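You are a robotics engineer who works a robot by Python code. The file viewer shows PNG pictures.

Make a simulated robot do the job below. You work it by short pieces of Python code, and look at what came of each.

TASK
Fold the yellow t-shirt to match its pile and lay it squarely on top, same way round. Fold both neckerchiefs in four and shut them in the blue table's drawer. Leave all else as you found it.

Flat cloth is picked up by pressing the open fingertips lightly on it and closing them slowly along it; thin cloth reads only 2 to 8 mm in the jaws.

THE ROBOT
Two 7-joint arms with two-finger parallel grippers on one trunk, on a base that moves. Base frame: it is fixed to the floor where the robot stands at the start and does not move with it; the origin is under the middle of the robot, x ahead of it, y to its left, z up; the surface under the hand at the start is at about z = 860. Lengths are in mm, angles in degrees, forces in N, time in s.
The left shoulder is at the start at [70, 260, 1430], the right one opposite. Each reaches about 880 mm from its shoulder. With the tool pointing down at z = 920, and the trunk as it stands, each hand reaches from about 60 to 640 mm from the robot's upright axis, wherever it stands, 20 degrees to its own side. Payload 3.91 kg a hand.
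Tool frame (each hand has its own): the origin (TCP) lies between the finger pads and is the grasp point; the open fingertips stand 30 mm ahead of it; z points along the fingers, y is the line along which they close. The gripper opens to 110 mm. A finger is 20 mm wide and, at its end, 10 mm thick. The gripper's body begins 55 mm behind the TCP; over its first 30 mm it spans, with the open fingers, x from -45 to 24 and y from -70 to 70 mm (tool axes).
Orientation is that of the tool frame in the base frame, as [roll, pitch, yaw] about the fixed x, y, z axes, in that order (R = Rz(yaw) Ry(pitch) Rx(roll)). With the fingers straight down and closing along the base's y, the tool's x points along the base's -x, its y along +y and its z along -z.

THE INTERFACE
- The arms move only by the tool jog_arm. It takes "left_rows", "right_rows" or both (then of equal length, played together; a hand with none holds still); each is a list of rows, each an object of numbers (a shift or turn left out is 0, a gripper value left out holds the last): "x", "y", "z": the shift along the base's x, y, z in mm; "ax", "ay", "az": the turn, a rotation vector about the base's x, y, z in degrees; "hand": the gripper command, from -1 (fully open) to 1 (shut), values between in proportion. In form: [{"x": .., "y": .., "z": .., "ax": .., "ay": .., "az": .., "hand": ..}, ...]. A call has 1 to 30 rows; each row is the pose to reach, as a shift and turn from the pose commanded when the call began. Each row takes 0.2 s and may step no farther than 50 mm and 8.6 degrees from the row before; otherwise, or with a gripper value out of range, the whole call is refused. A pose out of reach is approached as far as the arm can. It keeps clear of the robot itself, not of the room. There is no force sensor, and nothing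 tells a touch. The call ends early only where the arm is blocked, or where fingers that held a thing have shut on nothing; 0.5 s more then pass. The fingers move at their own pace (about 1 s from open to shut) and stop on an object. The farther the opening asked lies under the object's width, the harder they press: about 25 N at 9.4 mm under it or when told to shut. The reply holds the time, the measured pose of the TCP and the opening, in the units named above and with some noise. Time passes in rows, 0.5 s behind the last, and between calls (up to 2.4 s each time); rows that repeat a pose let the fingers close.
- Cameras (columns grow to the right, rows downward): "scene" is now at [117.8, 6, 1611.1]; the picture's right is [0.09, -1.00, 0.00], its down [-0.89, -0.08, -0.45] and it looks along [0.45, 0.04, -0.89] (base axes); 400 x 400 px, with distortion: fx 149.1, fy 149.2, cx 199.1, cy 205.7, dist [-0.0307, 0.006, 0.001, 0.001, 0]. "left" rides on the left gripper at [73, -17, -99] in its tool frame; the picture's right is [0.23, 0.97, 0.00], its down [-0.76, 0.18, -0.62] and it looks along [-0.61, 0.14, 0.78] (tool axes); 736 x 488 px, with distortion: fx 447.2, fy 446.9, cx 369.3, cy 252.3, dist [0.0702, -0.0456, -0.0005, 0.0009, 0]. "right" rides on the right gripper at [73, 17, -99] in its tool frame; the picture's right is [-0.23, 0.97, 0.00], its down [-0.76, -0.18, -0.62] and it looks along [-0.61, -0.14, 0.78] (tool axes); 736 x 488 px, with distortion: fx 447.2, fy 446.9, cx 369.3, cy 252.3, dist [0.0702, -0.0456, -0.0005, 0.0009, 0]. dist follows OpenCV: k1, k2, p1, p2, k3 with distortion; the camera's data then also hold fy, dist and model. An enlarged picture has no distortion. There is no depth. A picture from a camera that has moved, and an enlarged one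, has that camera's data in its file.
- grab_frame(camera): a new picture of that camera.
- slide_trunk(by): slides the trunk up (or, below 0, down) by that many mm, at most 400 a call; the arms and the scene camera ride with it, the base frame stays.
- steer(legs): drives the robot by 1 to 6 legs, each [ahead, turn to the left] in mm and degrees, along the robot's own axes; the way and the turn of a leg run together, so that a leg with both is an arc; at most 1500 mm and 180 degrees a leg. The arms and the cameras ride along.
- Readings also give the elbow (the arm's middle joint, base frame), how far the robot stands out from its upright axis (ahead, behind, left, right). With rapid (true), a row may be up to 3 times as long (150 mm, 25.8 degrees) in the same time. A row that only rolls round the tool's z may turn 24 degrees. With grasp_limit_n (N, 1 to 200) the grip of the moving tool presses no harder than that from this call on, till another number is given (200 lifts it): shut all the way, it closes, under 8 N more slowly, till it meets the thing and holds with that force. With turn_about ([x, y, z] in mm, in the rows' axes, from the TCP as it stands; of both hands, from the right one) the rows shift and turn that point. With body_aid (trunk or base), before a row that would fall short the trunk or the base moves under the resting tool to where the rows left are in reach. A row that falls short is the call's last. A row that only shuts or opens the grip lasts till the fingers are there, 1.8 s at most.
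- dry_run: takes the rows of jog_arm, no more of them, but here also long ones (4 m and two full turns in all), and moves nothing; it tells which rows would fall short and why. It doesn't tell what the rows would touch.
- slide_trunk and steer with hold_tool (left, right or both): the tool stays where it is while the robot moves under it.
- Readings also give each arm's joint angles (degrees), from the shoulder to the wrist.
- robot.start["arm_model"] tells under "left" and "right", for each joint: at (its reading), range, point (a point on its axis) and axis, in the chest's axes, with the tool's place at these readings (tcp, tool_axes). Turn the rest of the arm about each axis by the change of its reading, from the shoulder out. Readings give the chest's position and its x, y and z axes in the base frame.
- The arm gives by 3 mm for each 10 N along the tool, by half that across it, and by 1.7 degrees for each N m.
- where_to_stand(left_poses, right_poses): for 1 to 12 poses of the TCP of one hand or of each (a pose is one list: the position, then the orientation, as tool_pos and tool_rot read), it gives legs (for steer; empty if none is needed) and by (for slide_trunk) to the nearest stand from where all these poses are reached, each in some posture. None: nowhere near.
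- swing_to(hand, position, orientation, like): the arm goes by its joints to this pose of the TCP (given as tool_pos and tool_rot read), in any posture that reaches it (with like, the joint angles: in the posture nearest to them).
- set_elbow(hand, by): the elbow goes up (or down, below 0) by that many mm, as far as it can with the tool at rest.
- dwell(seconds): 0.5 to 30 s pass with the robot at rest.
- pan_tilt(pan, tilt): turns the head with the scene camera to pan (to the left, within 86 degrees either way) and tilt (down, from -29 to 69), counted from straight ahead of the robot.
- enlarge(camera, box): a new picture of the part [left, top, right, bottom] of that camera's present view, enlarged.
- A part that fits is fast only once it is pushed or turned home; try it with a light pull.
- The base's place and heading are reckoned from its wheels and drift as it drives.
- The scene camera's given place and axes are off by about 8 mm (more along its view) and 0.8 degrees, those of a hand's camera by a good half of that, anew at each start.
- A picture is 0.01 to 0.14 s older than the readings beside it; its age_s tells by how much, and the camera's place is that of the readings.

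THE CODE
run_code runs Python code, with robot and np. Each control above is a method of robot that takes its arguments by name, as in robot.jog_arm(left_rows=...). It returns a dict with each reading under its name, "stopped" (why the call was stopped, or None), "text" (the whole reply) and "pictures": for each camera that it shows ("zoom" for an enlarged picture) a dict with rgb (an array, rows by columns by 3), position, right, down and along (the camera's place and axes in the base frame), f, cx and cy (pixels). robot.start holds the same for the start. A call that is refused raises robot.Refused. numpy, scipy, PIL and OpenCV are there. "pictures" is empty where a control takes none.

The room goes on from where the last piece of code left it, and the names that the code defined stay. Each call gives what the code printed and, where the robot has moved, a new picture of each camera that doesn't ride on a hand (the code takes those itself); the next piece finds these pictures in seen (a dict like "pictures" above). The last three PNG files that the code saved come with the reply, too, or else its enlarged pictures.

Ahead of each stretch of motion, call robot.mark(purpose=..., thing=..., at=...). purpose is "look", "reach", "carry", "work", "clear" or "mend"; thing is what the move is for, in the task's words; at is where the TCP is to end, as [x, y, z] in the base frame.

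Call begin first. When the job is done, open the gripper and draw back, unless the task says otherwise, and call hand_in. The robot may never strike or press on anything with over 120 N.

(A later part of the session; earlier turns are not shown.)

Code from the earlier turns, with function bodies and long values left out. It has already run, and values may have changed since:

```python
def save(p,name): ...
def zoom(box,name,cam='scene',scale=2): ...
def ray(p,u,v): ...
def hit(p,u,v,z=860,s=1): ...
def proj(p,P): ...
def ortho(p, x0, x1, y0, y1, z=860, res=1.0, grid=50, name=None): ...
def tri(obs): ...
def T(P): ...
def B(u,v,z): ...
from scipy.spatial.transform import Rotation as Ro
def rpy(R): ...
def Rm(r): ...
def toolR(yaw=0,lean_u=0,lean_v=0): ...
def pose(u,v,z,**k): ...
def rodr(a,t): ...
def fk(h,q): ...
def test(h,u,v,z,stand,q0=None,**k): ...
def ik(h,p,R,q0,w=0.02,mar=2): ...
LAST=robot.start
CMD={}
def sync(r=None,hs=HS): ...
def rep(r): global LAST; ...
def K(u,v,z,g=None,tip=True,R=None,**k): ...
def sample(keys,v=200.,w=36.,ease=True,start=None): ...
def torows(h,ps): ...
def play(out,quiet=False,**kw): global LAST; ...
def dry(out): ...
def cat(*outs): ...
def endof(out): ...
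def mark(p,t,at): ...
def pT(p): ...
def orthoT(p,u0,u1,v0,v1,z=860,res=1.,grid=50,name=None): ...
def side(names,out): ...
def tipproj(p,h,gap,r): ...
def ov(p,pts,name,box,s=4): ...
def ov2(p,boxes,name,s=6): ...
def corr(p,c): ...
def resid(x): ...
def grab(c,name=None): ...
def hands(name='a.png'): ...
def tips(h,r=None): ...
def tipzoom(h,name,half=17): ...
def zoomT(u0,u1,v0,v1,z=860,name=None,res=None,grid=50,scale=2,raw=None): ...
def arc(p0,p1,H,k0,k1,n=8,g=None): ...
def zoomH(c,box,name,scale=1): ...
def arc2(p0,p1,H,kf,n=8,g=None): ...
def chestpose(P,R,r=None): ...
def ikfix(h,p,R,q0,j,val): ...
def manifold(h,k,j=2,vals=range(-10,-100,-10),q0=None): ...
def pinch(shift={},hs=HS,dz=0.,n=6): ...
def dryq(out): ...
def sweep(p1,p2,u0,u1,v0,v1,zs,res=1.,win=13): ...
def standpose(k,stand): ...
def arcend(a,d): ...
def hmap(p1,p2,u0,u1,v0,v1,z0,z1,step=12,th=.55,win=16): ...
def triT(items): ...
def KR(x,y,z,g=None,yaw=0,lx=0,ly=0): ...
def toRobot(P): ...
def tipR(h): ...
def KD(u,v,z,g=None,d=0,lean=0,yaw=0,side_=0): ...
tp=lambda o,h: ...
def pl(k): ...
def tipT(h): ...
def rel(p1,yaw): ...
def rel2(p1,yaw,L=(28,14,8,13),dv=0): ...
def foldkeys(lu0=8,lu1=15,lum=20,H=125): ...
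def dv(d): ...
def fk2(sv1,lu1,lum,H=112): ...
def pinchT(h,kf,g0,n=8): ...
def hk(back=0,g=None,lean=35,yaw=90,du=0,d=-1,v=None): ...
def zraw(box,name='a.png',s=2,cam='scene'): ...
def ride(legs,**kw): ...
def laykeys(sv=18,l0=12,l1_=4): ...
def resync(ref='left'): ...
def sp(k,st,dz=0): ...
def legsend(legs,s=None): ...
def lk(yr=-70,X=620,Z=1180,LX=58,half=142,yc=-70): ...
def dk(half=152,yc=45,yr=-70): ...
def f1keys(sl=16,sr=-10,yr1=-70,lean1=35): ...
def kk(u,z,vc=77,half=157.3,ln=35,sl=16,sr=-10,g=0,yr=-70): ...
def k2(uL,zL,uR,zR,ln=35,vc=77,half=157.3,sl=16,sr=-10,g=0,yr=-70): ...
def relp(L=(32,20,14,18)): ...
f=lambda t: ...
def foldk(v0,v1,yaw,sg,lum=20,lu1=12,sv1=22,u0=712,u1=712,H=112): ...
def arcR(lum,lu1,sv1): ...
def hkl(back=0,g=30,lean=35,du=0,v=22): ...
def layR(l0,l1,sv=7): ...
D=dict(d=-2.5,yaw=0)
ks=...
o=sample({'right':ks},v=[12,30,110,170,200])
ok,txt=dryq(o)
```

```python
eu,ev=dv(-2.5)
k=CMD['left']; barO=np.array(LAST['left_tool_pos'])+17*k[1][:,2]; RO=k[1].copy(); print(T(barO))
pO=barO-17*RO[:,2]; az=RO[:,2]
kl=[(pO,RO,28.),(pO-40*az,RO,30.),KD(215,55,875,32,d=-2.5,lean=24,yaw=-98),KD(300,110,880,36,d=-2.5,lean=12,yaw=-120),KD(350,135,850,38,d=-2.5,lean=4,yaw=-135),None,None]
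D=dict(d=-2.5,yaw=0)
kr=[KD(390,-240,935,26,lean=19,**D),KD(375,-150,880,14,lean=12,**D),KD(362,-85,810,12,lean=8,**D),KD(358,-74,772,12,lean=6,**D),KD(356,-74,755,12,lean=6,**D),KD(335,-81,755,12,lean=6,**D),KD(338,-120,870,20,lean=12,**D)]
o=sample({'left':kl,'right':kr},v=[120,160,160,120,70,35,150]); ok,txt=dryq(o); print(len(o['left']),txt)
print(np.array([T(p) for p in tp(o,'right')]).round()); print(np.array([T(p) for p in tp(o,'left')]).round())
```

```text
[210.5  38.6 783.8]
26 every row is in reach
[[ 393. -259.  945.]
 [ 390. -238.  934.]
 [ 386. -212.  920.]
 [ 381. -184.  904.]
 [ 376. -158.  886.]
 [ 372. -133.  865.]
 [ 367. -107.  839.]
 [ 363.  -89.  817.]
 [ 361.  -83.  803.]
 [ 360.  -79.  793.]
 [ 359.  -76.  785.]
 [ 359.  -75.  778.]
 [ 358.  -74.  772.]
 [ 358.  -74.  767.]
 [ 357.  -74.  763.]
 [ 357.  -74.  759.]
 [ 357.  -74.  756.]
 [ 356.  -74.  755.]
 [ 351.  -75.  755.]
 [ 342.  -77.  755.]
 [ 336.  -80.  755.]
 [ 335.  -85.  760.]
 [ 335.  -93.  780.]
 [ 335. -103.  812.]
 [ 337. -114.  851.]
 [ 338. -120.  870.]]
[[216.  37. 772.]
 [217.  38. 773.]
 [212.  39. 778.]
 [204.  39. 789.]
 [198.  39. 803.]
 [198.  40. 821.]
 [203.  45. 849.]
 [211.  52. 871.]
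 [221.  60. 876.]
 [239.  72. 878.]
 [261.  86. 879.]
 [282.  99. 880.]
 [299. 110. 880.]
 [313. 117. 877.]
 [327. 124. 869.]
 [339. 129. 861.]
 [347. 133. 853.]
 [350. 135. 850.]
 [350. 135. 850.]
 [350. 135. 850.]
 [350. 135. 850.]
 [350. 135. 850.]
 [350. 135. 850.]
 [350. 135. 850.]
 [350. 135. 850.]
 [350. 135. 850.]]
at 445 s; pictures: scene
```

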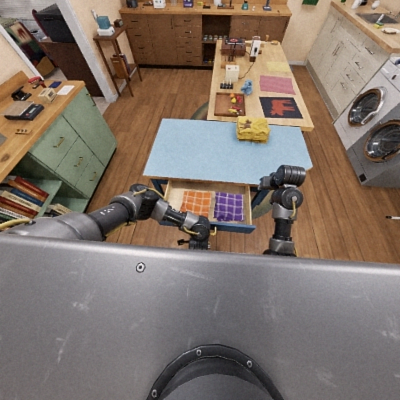

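```python
kr[4]=KD(356,-74,753.7,12,lean=6,**D); kr[5]=KD(335,-81,753.7,12,lean=6,**D)
kr.insert(6,KD(335,-82,790,12,lean=7,**D)); kr[7]=KD(350,-170,900,24,lean=16,**D); kl.append(None)
o=sample({'left':kl,'right':kr},v=[120,160,160,140,80,35,120,200]); ok,txt=dryq(o); print(len(o['left']),txt)
if ok:
    mark('work','both neckerchiefs',kr[5][0])
    play(o)
    pL=grab('left','a.png'); orthoT(pL,280,440,60,220,762,.2,10,'c.png')
    zd=zoomT(250,560,-280,200,z=757,name='b.png',grid=20)
```

```text
25 every row is in reach
left uvz [351.4 137.5 879.6] dev [ 3.5  2.4 -0.3] ang 0.7 gap 37.4 q [  12   -7   -6   92  -33 -102  -96] elb [  51.  225. 1020.]
right uvz [ 343.1 -170.6  927.8] dev [ 1.3 -0.9 -1. ] ang 0.5 gap 22.7 q [  8   3 -18 108   3 -99  16] elb [   8. -254. 1010.]
t 451.3 stopped: None base [-133.8, 4.3, 6.0] chest z 1380.9
at 451 s; pictures: scene, a.png, c.png, b.png
```

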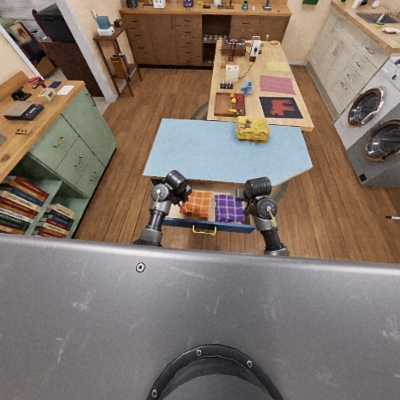

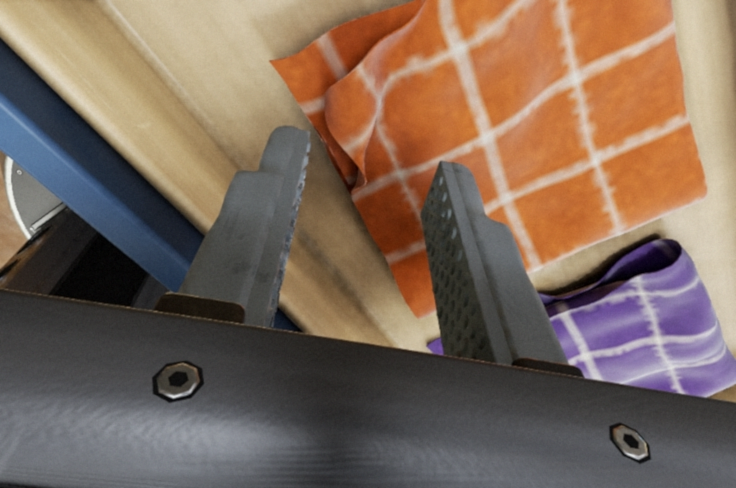

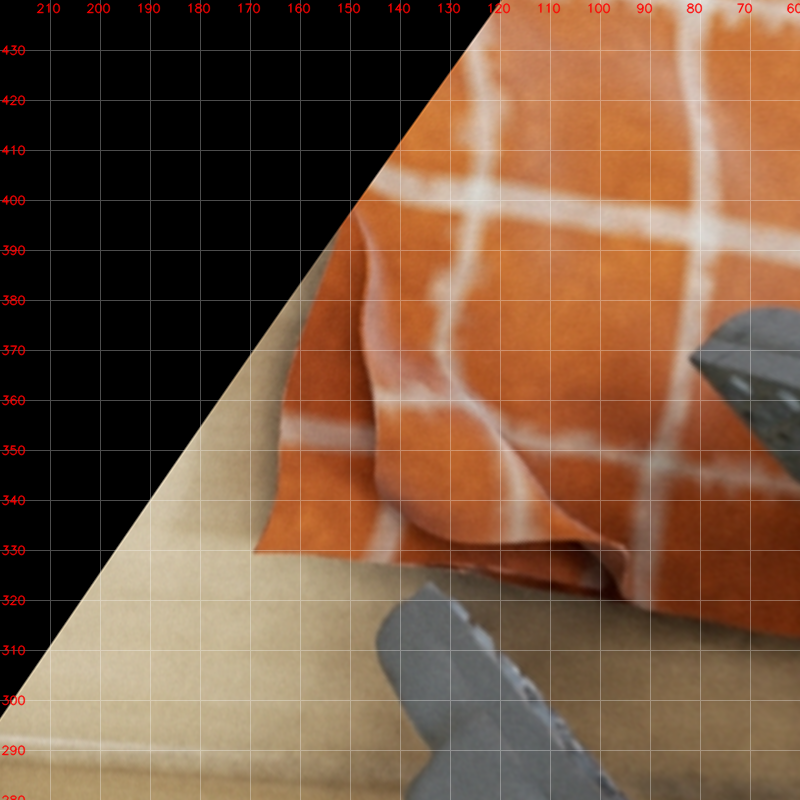

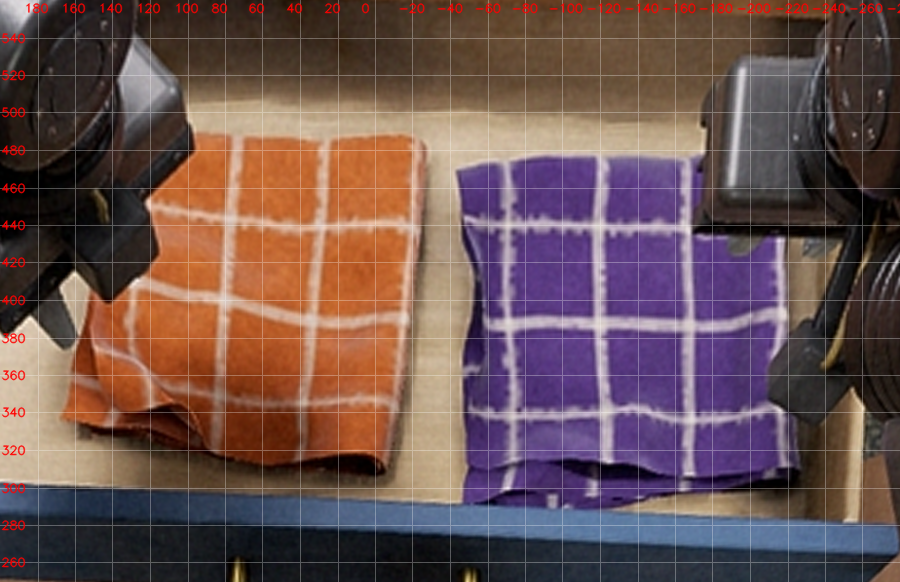

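```python
sync(hs=['left'])
zo=zoomT(290,420,70,200,z=762,name='b.png',grid=10)
print(T(pL['position']))
zl=zraw([250,10,470,230],'a.png',1.4,'left')
```

```text
[381.9 193.2 976.1]
at 451 s; pictures: b.png, a.png
```

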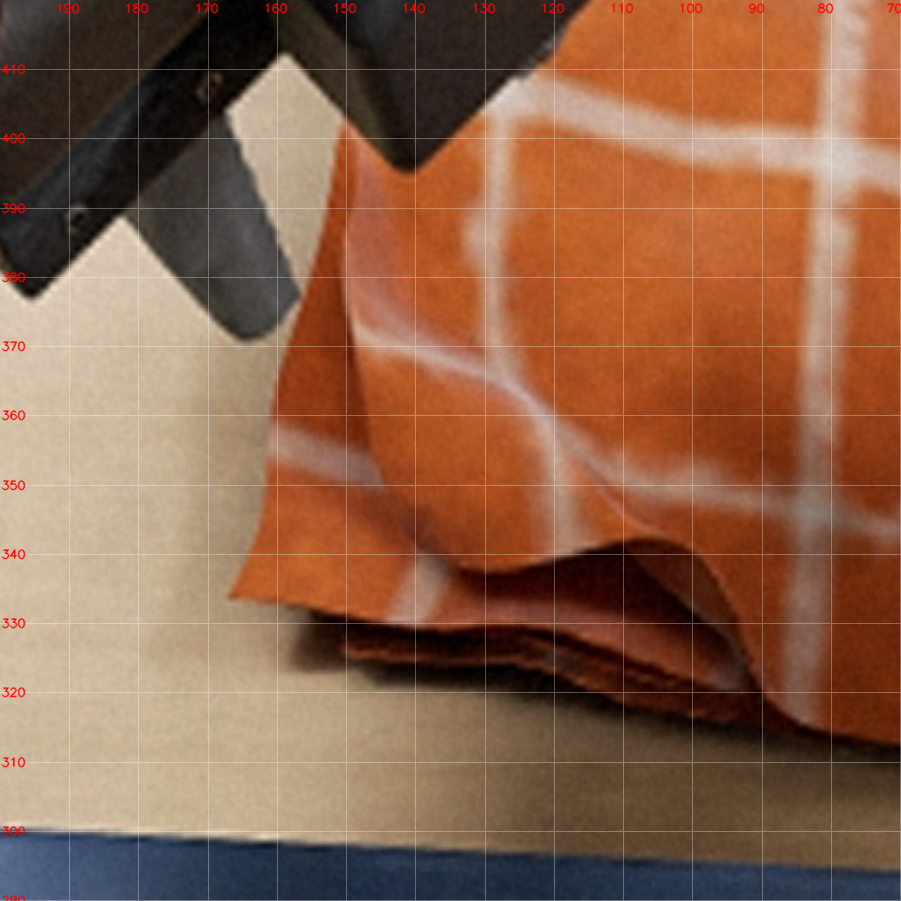

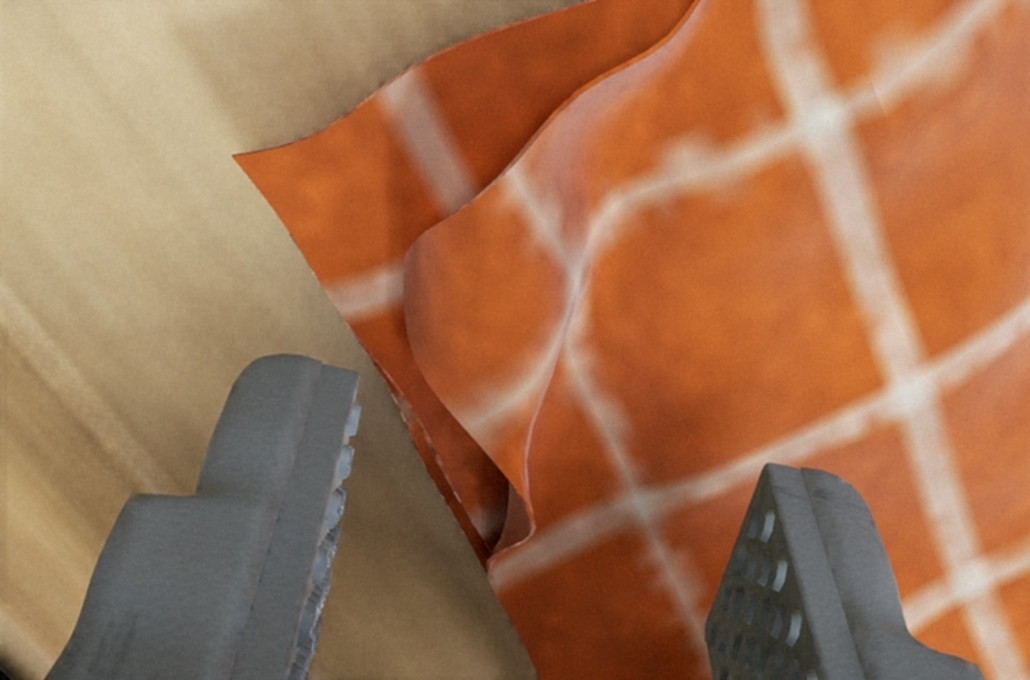

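```python
Y=dict(d=0,yaw=-137)
ks=[KD(350,131,800,44,lean=1,**Y),KD(350,131,761.5,44,lean=0,**Y)]
o1=sample({'left':ks},v=[130,60])
o2=pinchT('left',lambda f:KD(350-13*f,131+14*f,761.5+1.5*f,0,lean=0,**Y),44,n=6)
o3=sample({'left':[KD(331,151,768,0,lean=-1,**Y),KD(326,157,767,0,lean=-2,**Y)]},start=endof(o2),v=35)
o=cat(o1,o2,o3); ok,txt=dryq(o); print(txt)
if ok:
    mark('work','orange neckerchief',o['left'][-1][0])
    play(o)
    pL=grab('left','a.png')
    zo=zoomT(280,440,50,210,z=762,name='b.png',grid=20)
```

```text
every row is in reach
left uvz [326.7 156.6 796.7] dev [-0.4 -0.4 -0.3] ang 0.3 gap 2.2 q [ 11  -3  -8  78 -33 -92 -93] elb [  48.  252. 1017.]
right uvz [ 343.3 -170.5  927.6] dev [ 1.6 -0.9 -1.2] ang 0.3 gap 22.7 q [  8   3 -18 108   3 -99  16] elb [   9. -255. 1010.]
t 455.3 stopped: None base [-133.8, 4.3, 6.0] chest z 1380.9
at 455 s; pictures: scene, a.png, b.png
```

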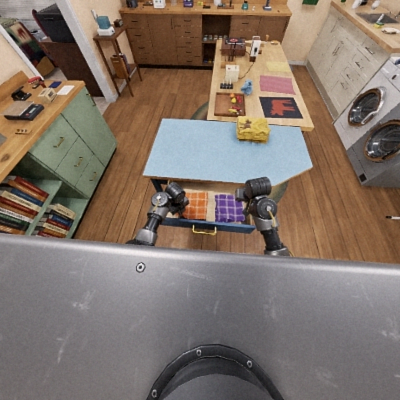

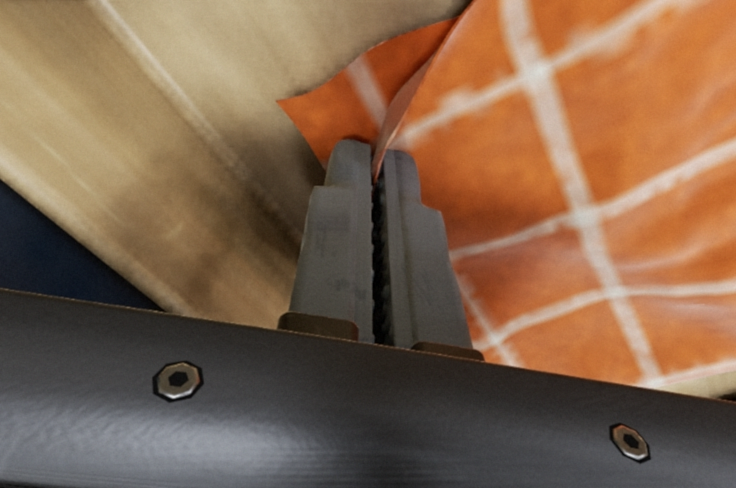

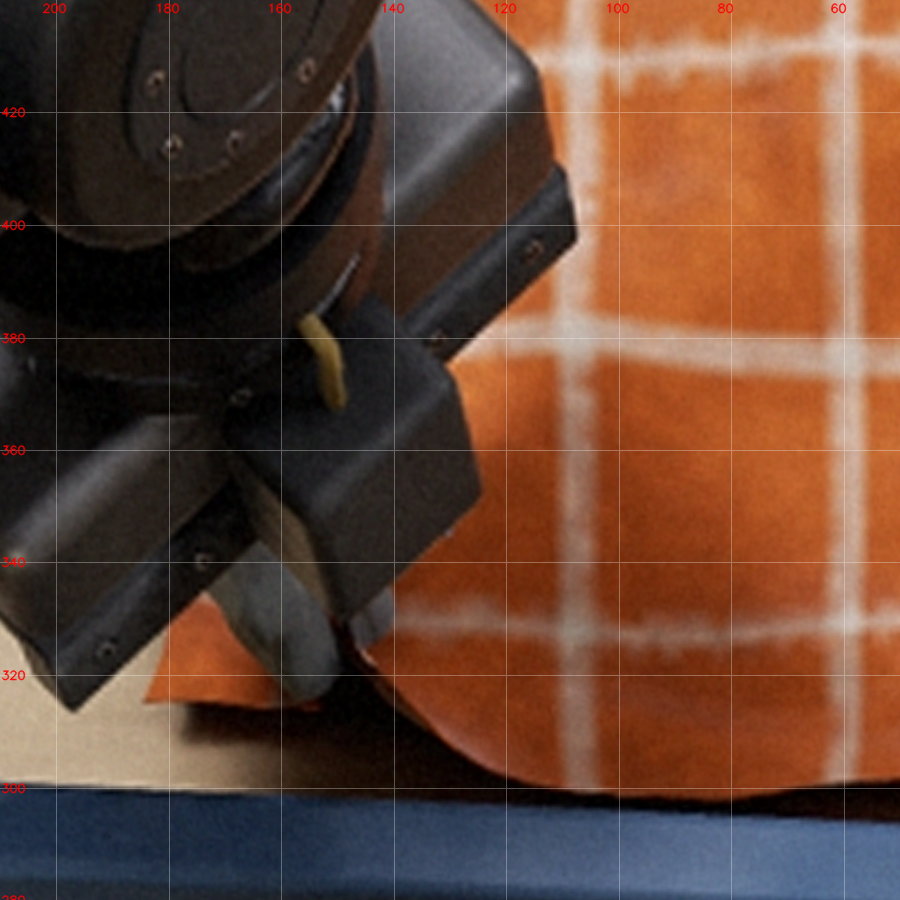

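```python
ks=[KD(324,159,766,16,lean=-3,**Y),KD(313,171,762,14,lean=-5,**Y),KD(316,170,810,14,lean=-2,**Y),KD(360,165,880,14,lean=8,d=0,yaw=-150)]
o=sample({'left':ks},v=[15,45,120,150]); ok,txt=dryq(o); print(txt)
if ok:
    mark('clear','orange neckerchief',ks[-1][0])
    play(o)
    pL=grab('left','a.png'); orthoT(pL,270,520,-30,220,760,.3,20,'c.png')
    zo=zoomT(270,520,-50,220,z=760,name='b.png',grid=20)
```

```text
every row is in reach
left uvz [355.2 164.8 909.3] dev [-0.6 -0.2 -0.4] ang 0.1 gap 14.7 q [  11  -10    2   98  -42 -105 -108] elb [  47.  212. 1021.]
right uvz [ 343.4 -170.6  927.5] dev [ 1.6 -1.  -1.3] ang 0.3 gap 22.7 q [  8   3 -18 108   3 -99  16] elb [   9. -255. 1010.]
t 458.0 stopped: None base [-133.8, 4.3, 6.0] chest z 1380.9
at 458 s; pictures: scene, a.png, c.png, b.png
```

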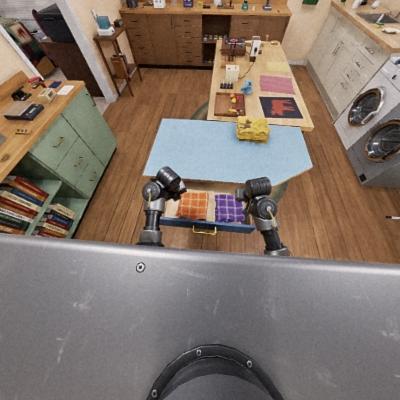

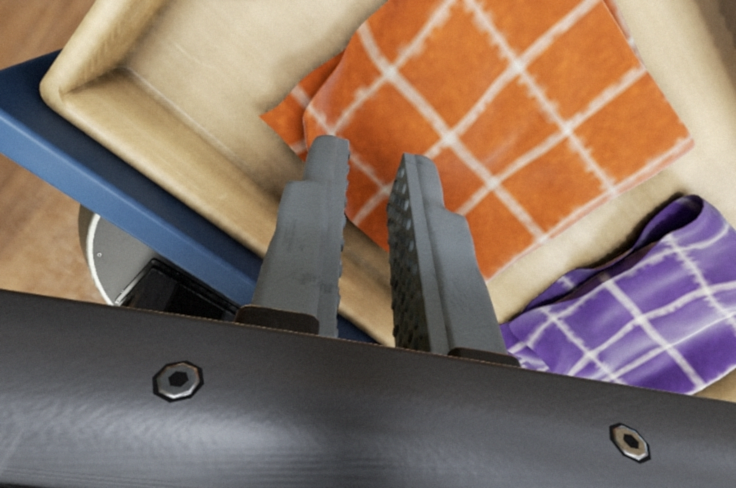

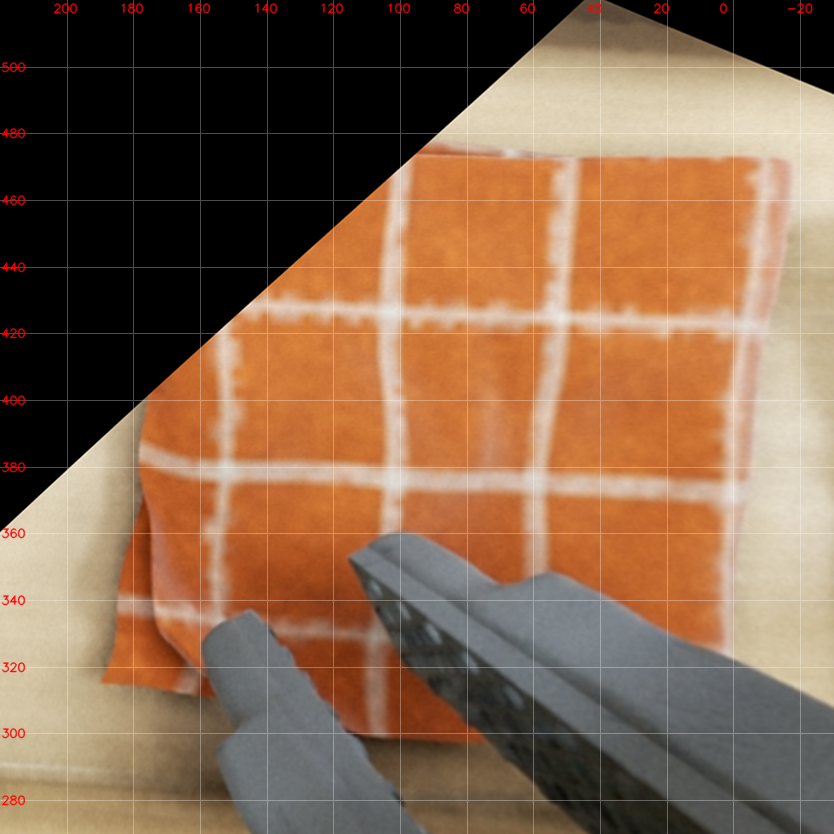

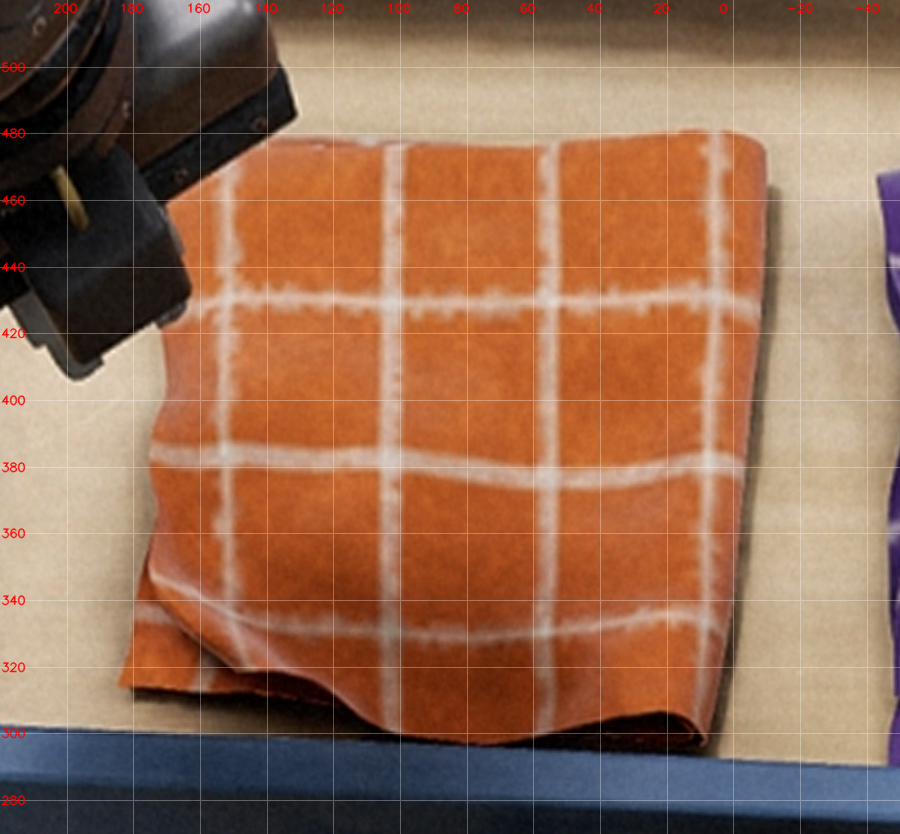

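```python
Y2=dict(d=0,yaw=-160)
ks=[KD(372,128,800,14,lean=3,**Y2),KD(372,122,770,14,lean=2,**Y2),KD(372,122,753.3,14,lean=2,**Y2),KD(382,96,753.3,14,lean=2,**Y2),KD(382,96,795,14,lean=3,**Y2),KD(345,150,895,26,lean=14,d=0,yaw=-140)]
o=sample({'left':ks},v=[150,110,60,35,110,180]); ok,txt=dryq(o); print(len(o['left']),txt)
if ok:
    mark('mend','orange neckerchief',ks[3][0])
    play(o)
    pL=grab('left','a.png'); orthoT(pL,270,520,-30,220,760,.3,20,'c.png')
    zo=zoomT(270,520,-250,220,z=760,name='b.png',grid=20)
```

```text
16 every row is in reach
left uvz [336.8 150.5 923.4] dev [-0.9  0.5 -0.7] ang 0.2 gap 24.6 q [   7   -6   -6  107  -36 -103  -97] elb [  19.  232. 1011.]
right uvz [ 343.5 -170.6  927.4] dev [ 1.7 -1.  -1.4] ang 0.4 gap 22.7 q [  8   3 -18 108   3 -99  16] elb [   9. -254. 1010.]
t 461.7 stopped: None base [-133.8, 4.3, 6.0] chest z 1380.6
at 462 s; pictures: scene, a.png, c.png, b.png
```

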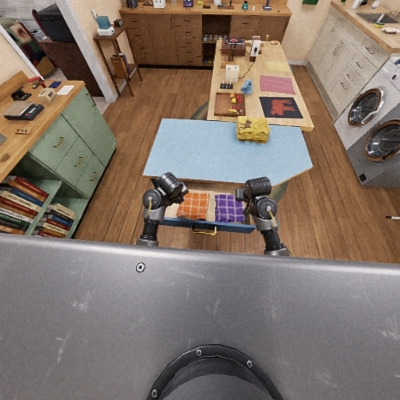

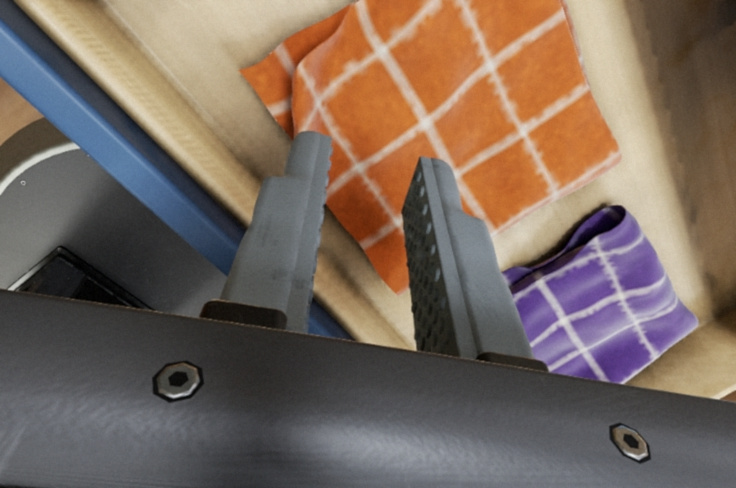

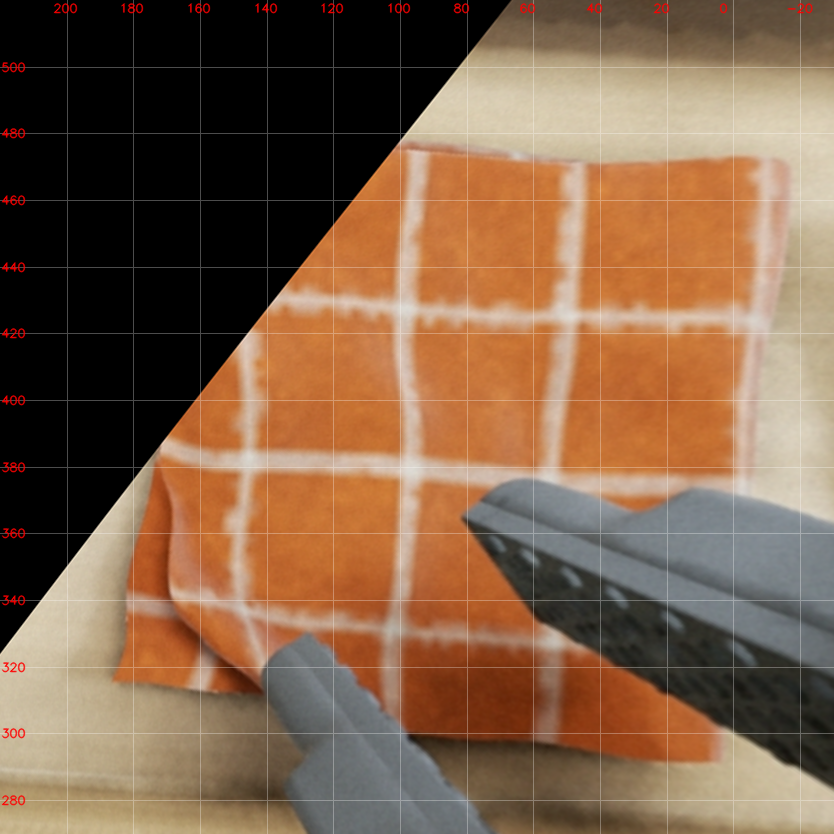

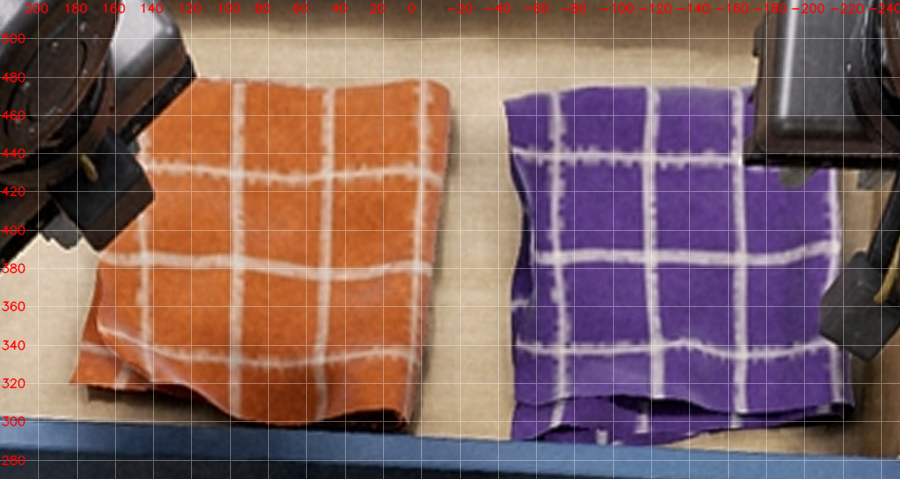

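```python
az=RO[:,2]
cands={'same':[KD(250,85,895,30,d=-2.5,lean=22,yaw=-108),KD(203,48,865,30,d=-2.5,lean=28,yaw=-92),(pO-38*az,RO,30.),(pO,RO,30.)]}
for nm,kl in cands.items():
    kr=[KD(360,-200,930,30,lean=19,**D),KD(370,-230,950,40,lean=22,**D),None,None]
    o=sample({'left':kl,'right':kr},v=[190,150,120,70]); ok,txt=dryq(o); print(nm,len(o['left']),txt)
print(np.array([T(p) for p in tp(o,'left')]).round())
zh5=zoomT(180,320,-100,130,z=783,name='b.png',grid=20)
```

```text
same 13 every row is in reach
[[332. 142. 895.]
 [309. 127. 895.]
 [287. 111. 895.]
 [266.  96. 895.]
 [245.  81. 894.]
 [220.  63. 884.]
 [204.  49. 867.]
 [200.  44. 846.]
 [198.  40. 820.]
 [198.  39. 801.]
 [203.  39. 787.]
 [212.  38. 776.]
 [217.  38. 773.]]
at 462 s; pictures: scene, b.png
```

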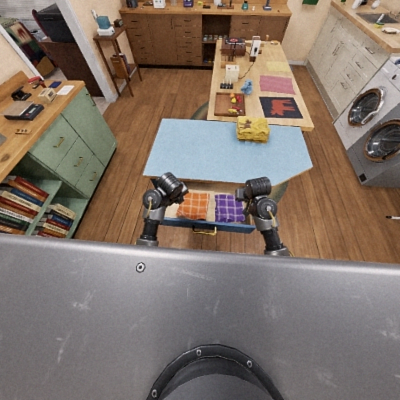

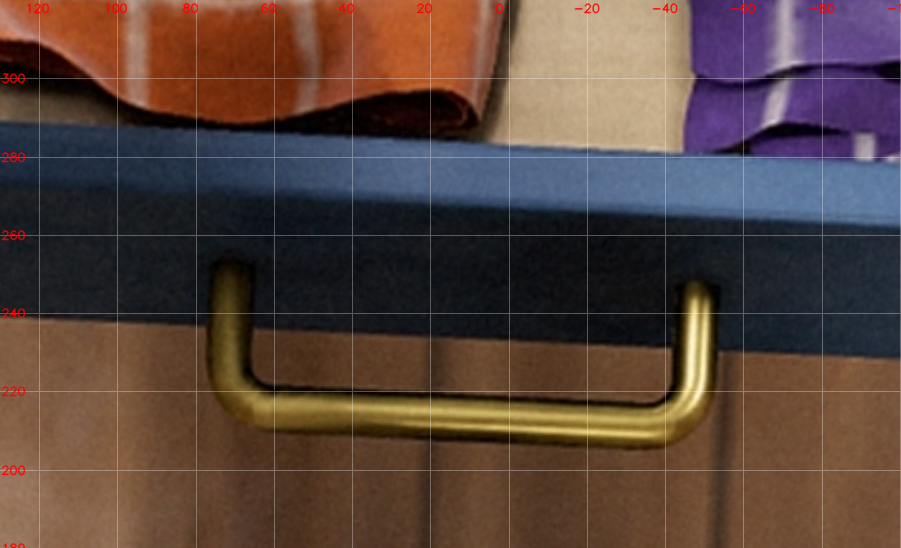

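```python
def barpose(s,dl):
    Rr=Ro.from_rotvec(ev*np.radians(-dl)).as_matrix()@RO
    return (barO+s*eu-17*Rr[:,2],Rr,0.)
o2=sample({'left':[barpose(130,4),barpose(271+5,9)],'right':[None,None]},start={'left':(pO,RO,0.),'right':o['right'][-1]},v=[130,110])
ok,txt=dryq(cat(o,o2)); print(txt)
if ok:
    mark('reach',"blue table's drawer",pO)
    play(o,quiet=True)
    k=CMD['left']; play({'left':[(k[0],k[1],0.)]})
    if 8<LAST['left_finger_gap']<14:
        mark('work',"blue table's drawer",barpose(271,9)[0])
        o2=sample({'left':[barpose(130,4),barpose(240,8),barpose(268,9)]},v=[130,130,50]); play(o2)
        pL=grab('left','a.png')
        print(T(np.array(LAST['left_tool_pos'])+17*CMD['left'][1][:,2]))
        zz=zoomT(440,600,-300,320,z=830,name='b.png',grid=20)
```

```text
every row is in reach
left uvz [202.   39.2 798.7] dev [-0.1  0.2  0.2] ang 0.3 gap 11.8 q [  38   11 -104   96  -32  -81   44] elb [ 170.  316. 1077.]
right uvz [ 360.5 -230.5  976.4] dev [ 1.7 -1.  -1.4] ang 0.3 gap 39.7 q [   8    3   -8  115    4 -101    5] elb [  13. -258. 1011.]
t 465.5 stopped: None base [-133.7, 4.3, 6.0] chest z 1380.4
left uvz [460.3  23.8 795.9] dev [-7.3 -3.6 -1.1] ang 0.8 gap 11.8 q [  53    0 -108   53  -20  -46   33] elb [ 241.  239. 1146.]
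right uvz [ 359.5 -231.   976.8] dev [ 0.8 -1.5 -1. ] ang 0.4 gap 39.7 q [   8    3   -8  115    4 -101    5] elb [  12. -257. 1011.]
t 468.5 stopped: None base [-133.8, 4.3, 6.0] chest z 1380.8
[471.   23.3 782.7]
at 468 s; pictures: scene, a.png, b.png
```

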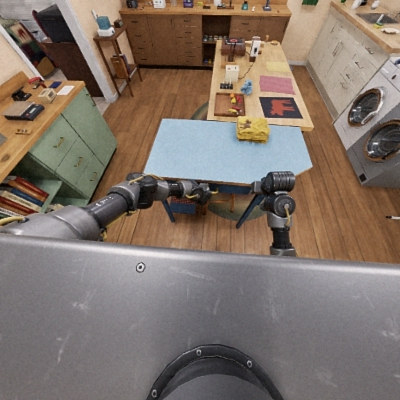

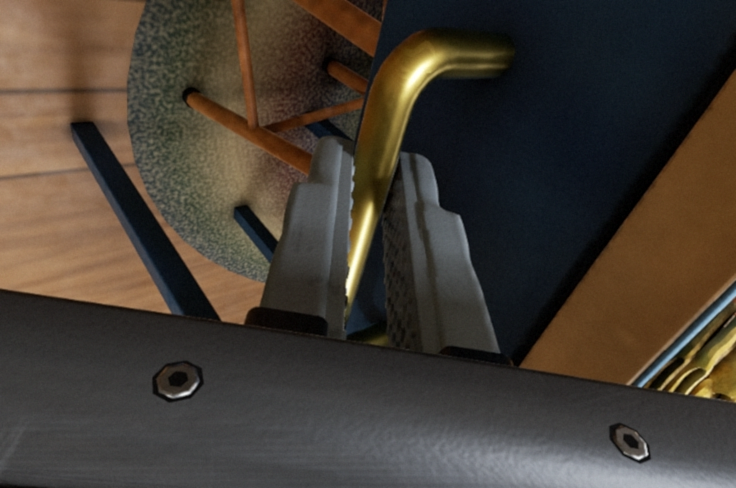

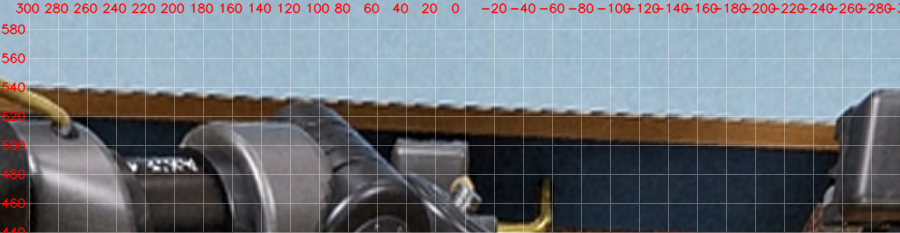

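```python
k=barpose(281,9); k=(k[0]-3*ev,k[1],0.)
play(sample({'left':[k]},v=30))
print(T(np.array(LAST['left_tool_pos'])+17*CMD['left'][1][:,2]))
pL=grab('left','a.png')
```

```text
left uvz [470.3  23.1 795.8] dev [-10.1  -0.8  -1.2] ang 0.9 gap 11.8 q [  53   -2 -107   49  -20  -43   32] elb [ 239.  229. 1147.]
right uvz [ 358.6 -230.3  977.5] dev [-0.2 -0.8 -0.3] ang 0.5 gap 39.7 q [   8    3   -8  115    4 -101    5] elb [  12. -257. 1011.]
t 469.6 stopped: None base [-133.9, 4.3, 6.1] chest z 1380.8
[481.   22.6 782.6]
at 470 s; pictures: scene, a.png
```

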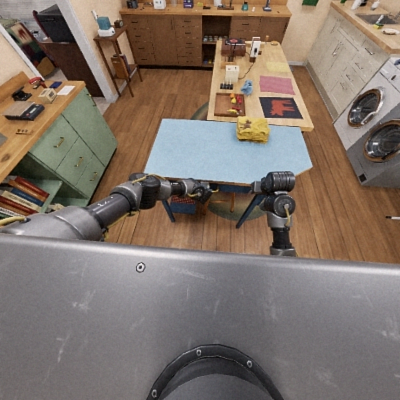

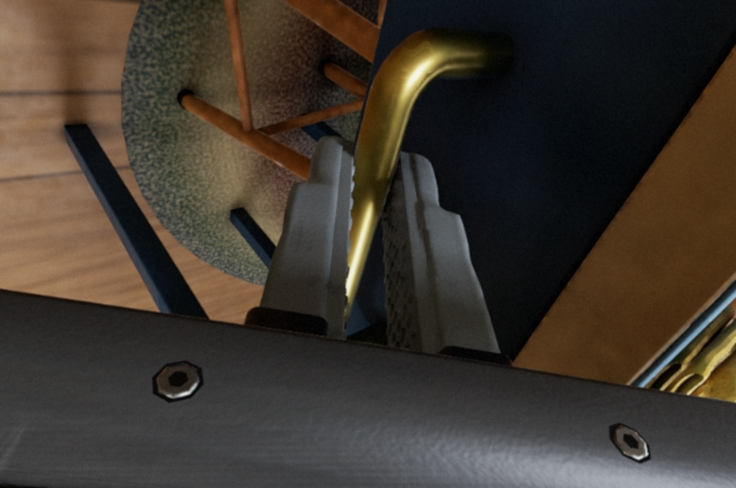

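```python
R1=CMD['left'][1]; p1=np.array(LAST['left_tool_pos'],float); az=R1[:,2]
kl=[(p1+2*eu,R1,28.),(p1-50*az,R1,32.),KD(385,130,880,70,d=-2.5,lean=30,yaw=-100),KD(370,260,950,100,d=-2.5,lean=22,yaw=-120)]
kr=[None,None,KD(368,-240,952,70,lean=22,**D),KD(365,-255,955,100,lean=22,**D)]
o=sample({'left':kl,'right':kr},v=[25,110,200,200]); ok,txt=dryq(o); print(len(o['left']),txt)
if ok:
    mark('clear',"blue table's drawer",kl[-1][0])
    play(o)
    zz=zoomT(420,600,-130,150,z=783,name='b.png',grid=20)
    z1=zraw([140,105,320,235],'a.png',2.2)
    z2=zraw([228,108,276,150],'c.png',2.2)
```

```text
13 every row is in reach
left uvz [358.2 260.6 976.8] dev [-0.5  0.1 -1. ] ang 0.2 gap 100.5 q [ 71  42 -96 116 -70 -42  38] elb [ 238.  497. 1278.]
right uvz [ 354.9 -254.8  982.3] dev [ 1.1 -0.3 -0.5] ang 0.4 gap 99.5 q [   8   -2    3  116   -5 -102    2] elb [  11. -233. 1010.]
t 473.5 stopped: None base [-133.8, 4.3, 6.0] chest z 1380.0
at 474 s; pictures: scene, b.png, a.png, c.png
```

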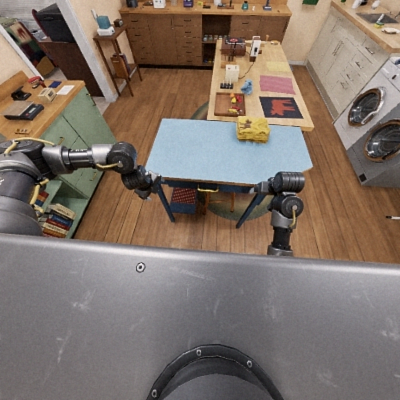

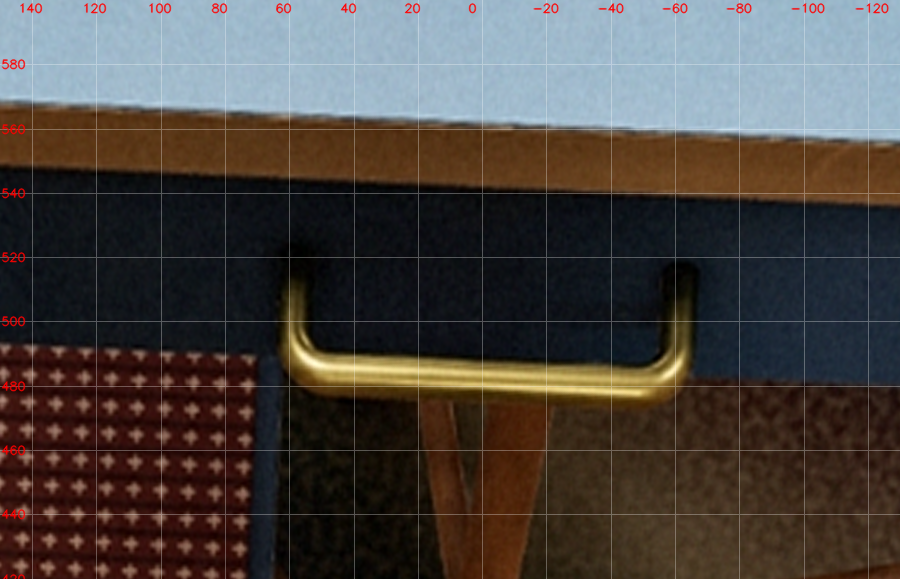

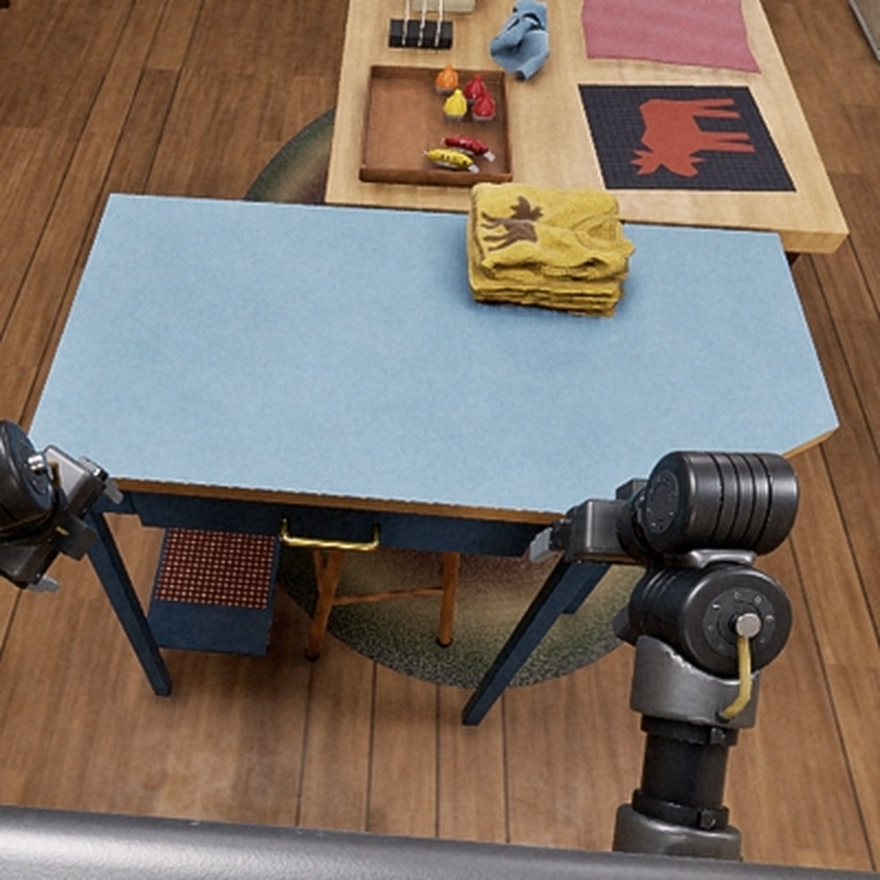

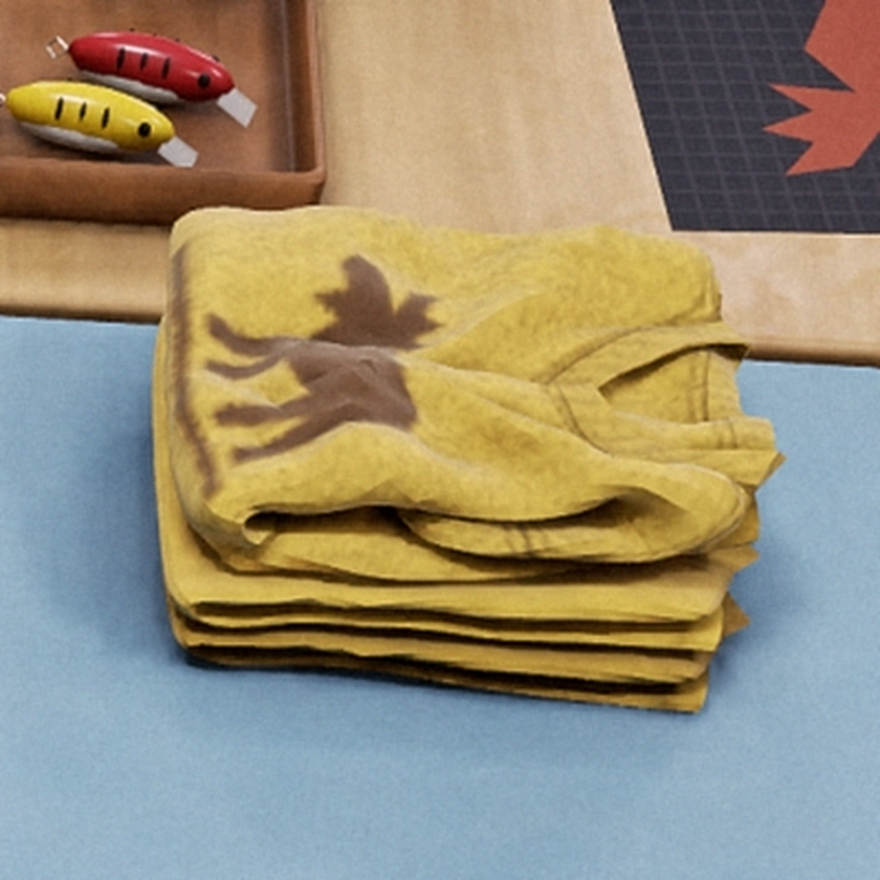

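Request:
hand_in()

```text
Handed in.
```

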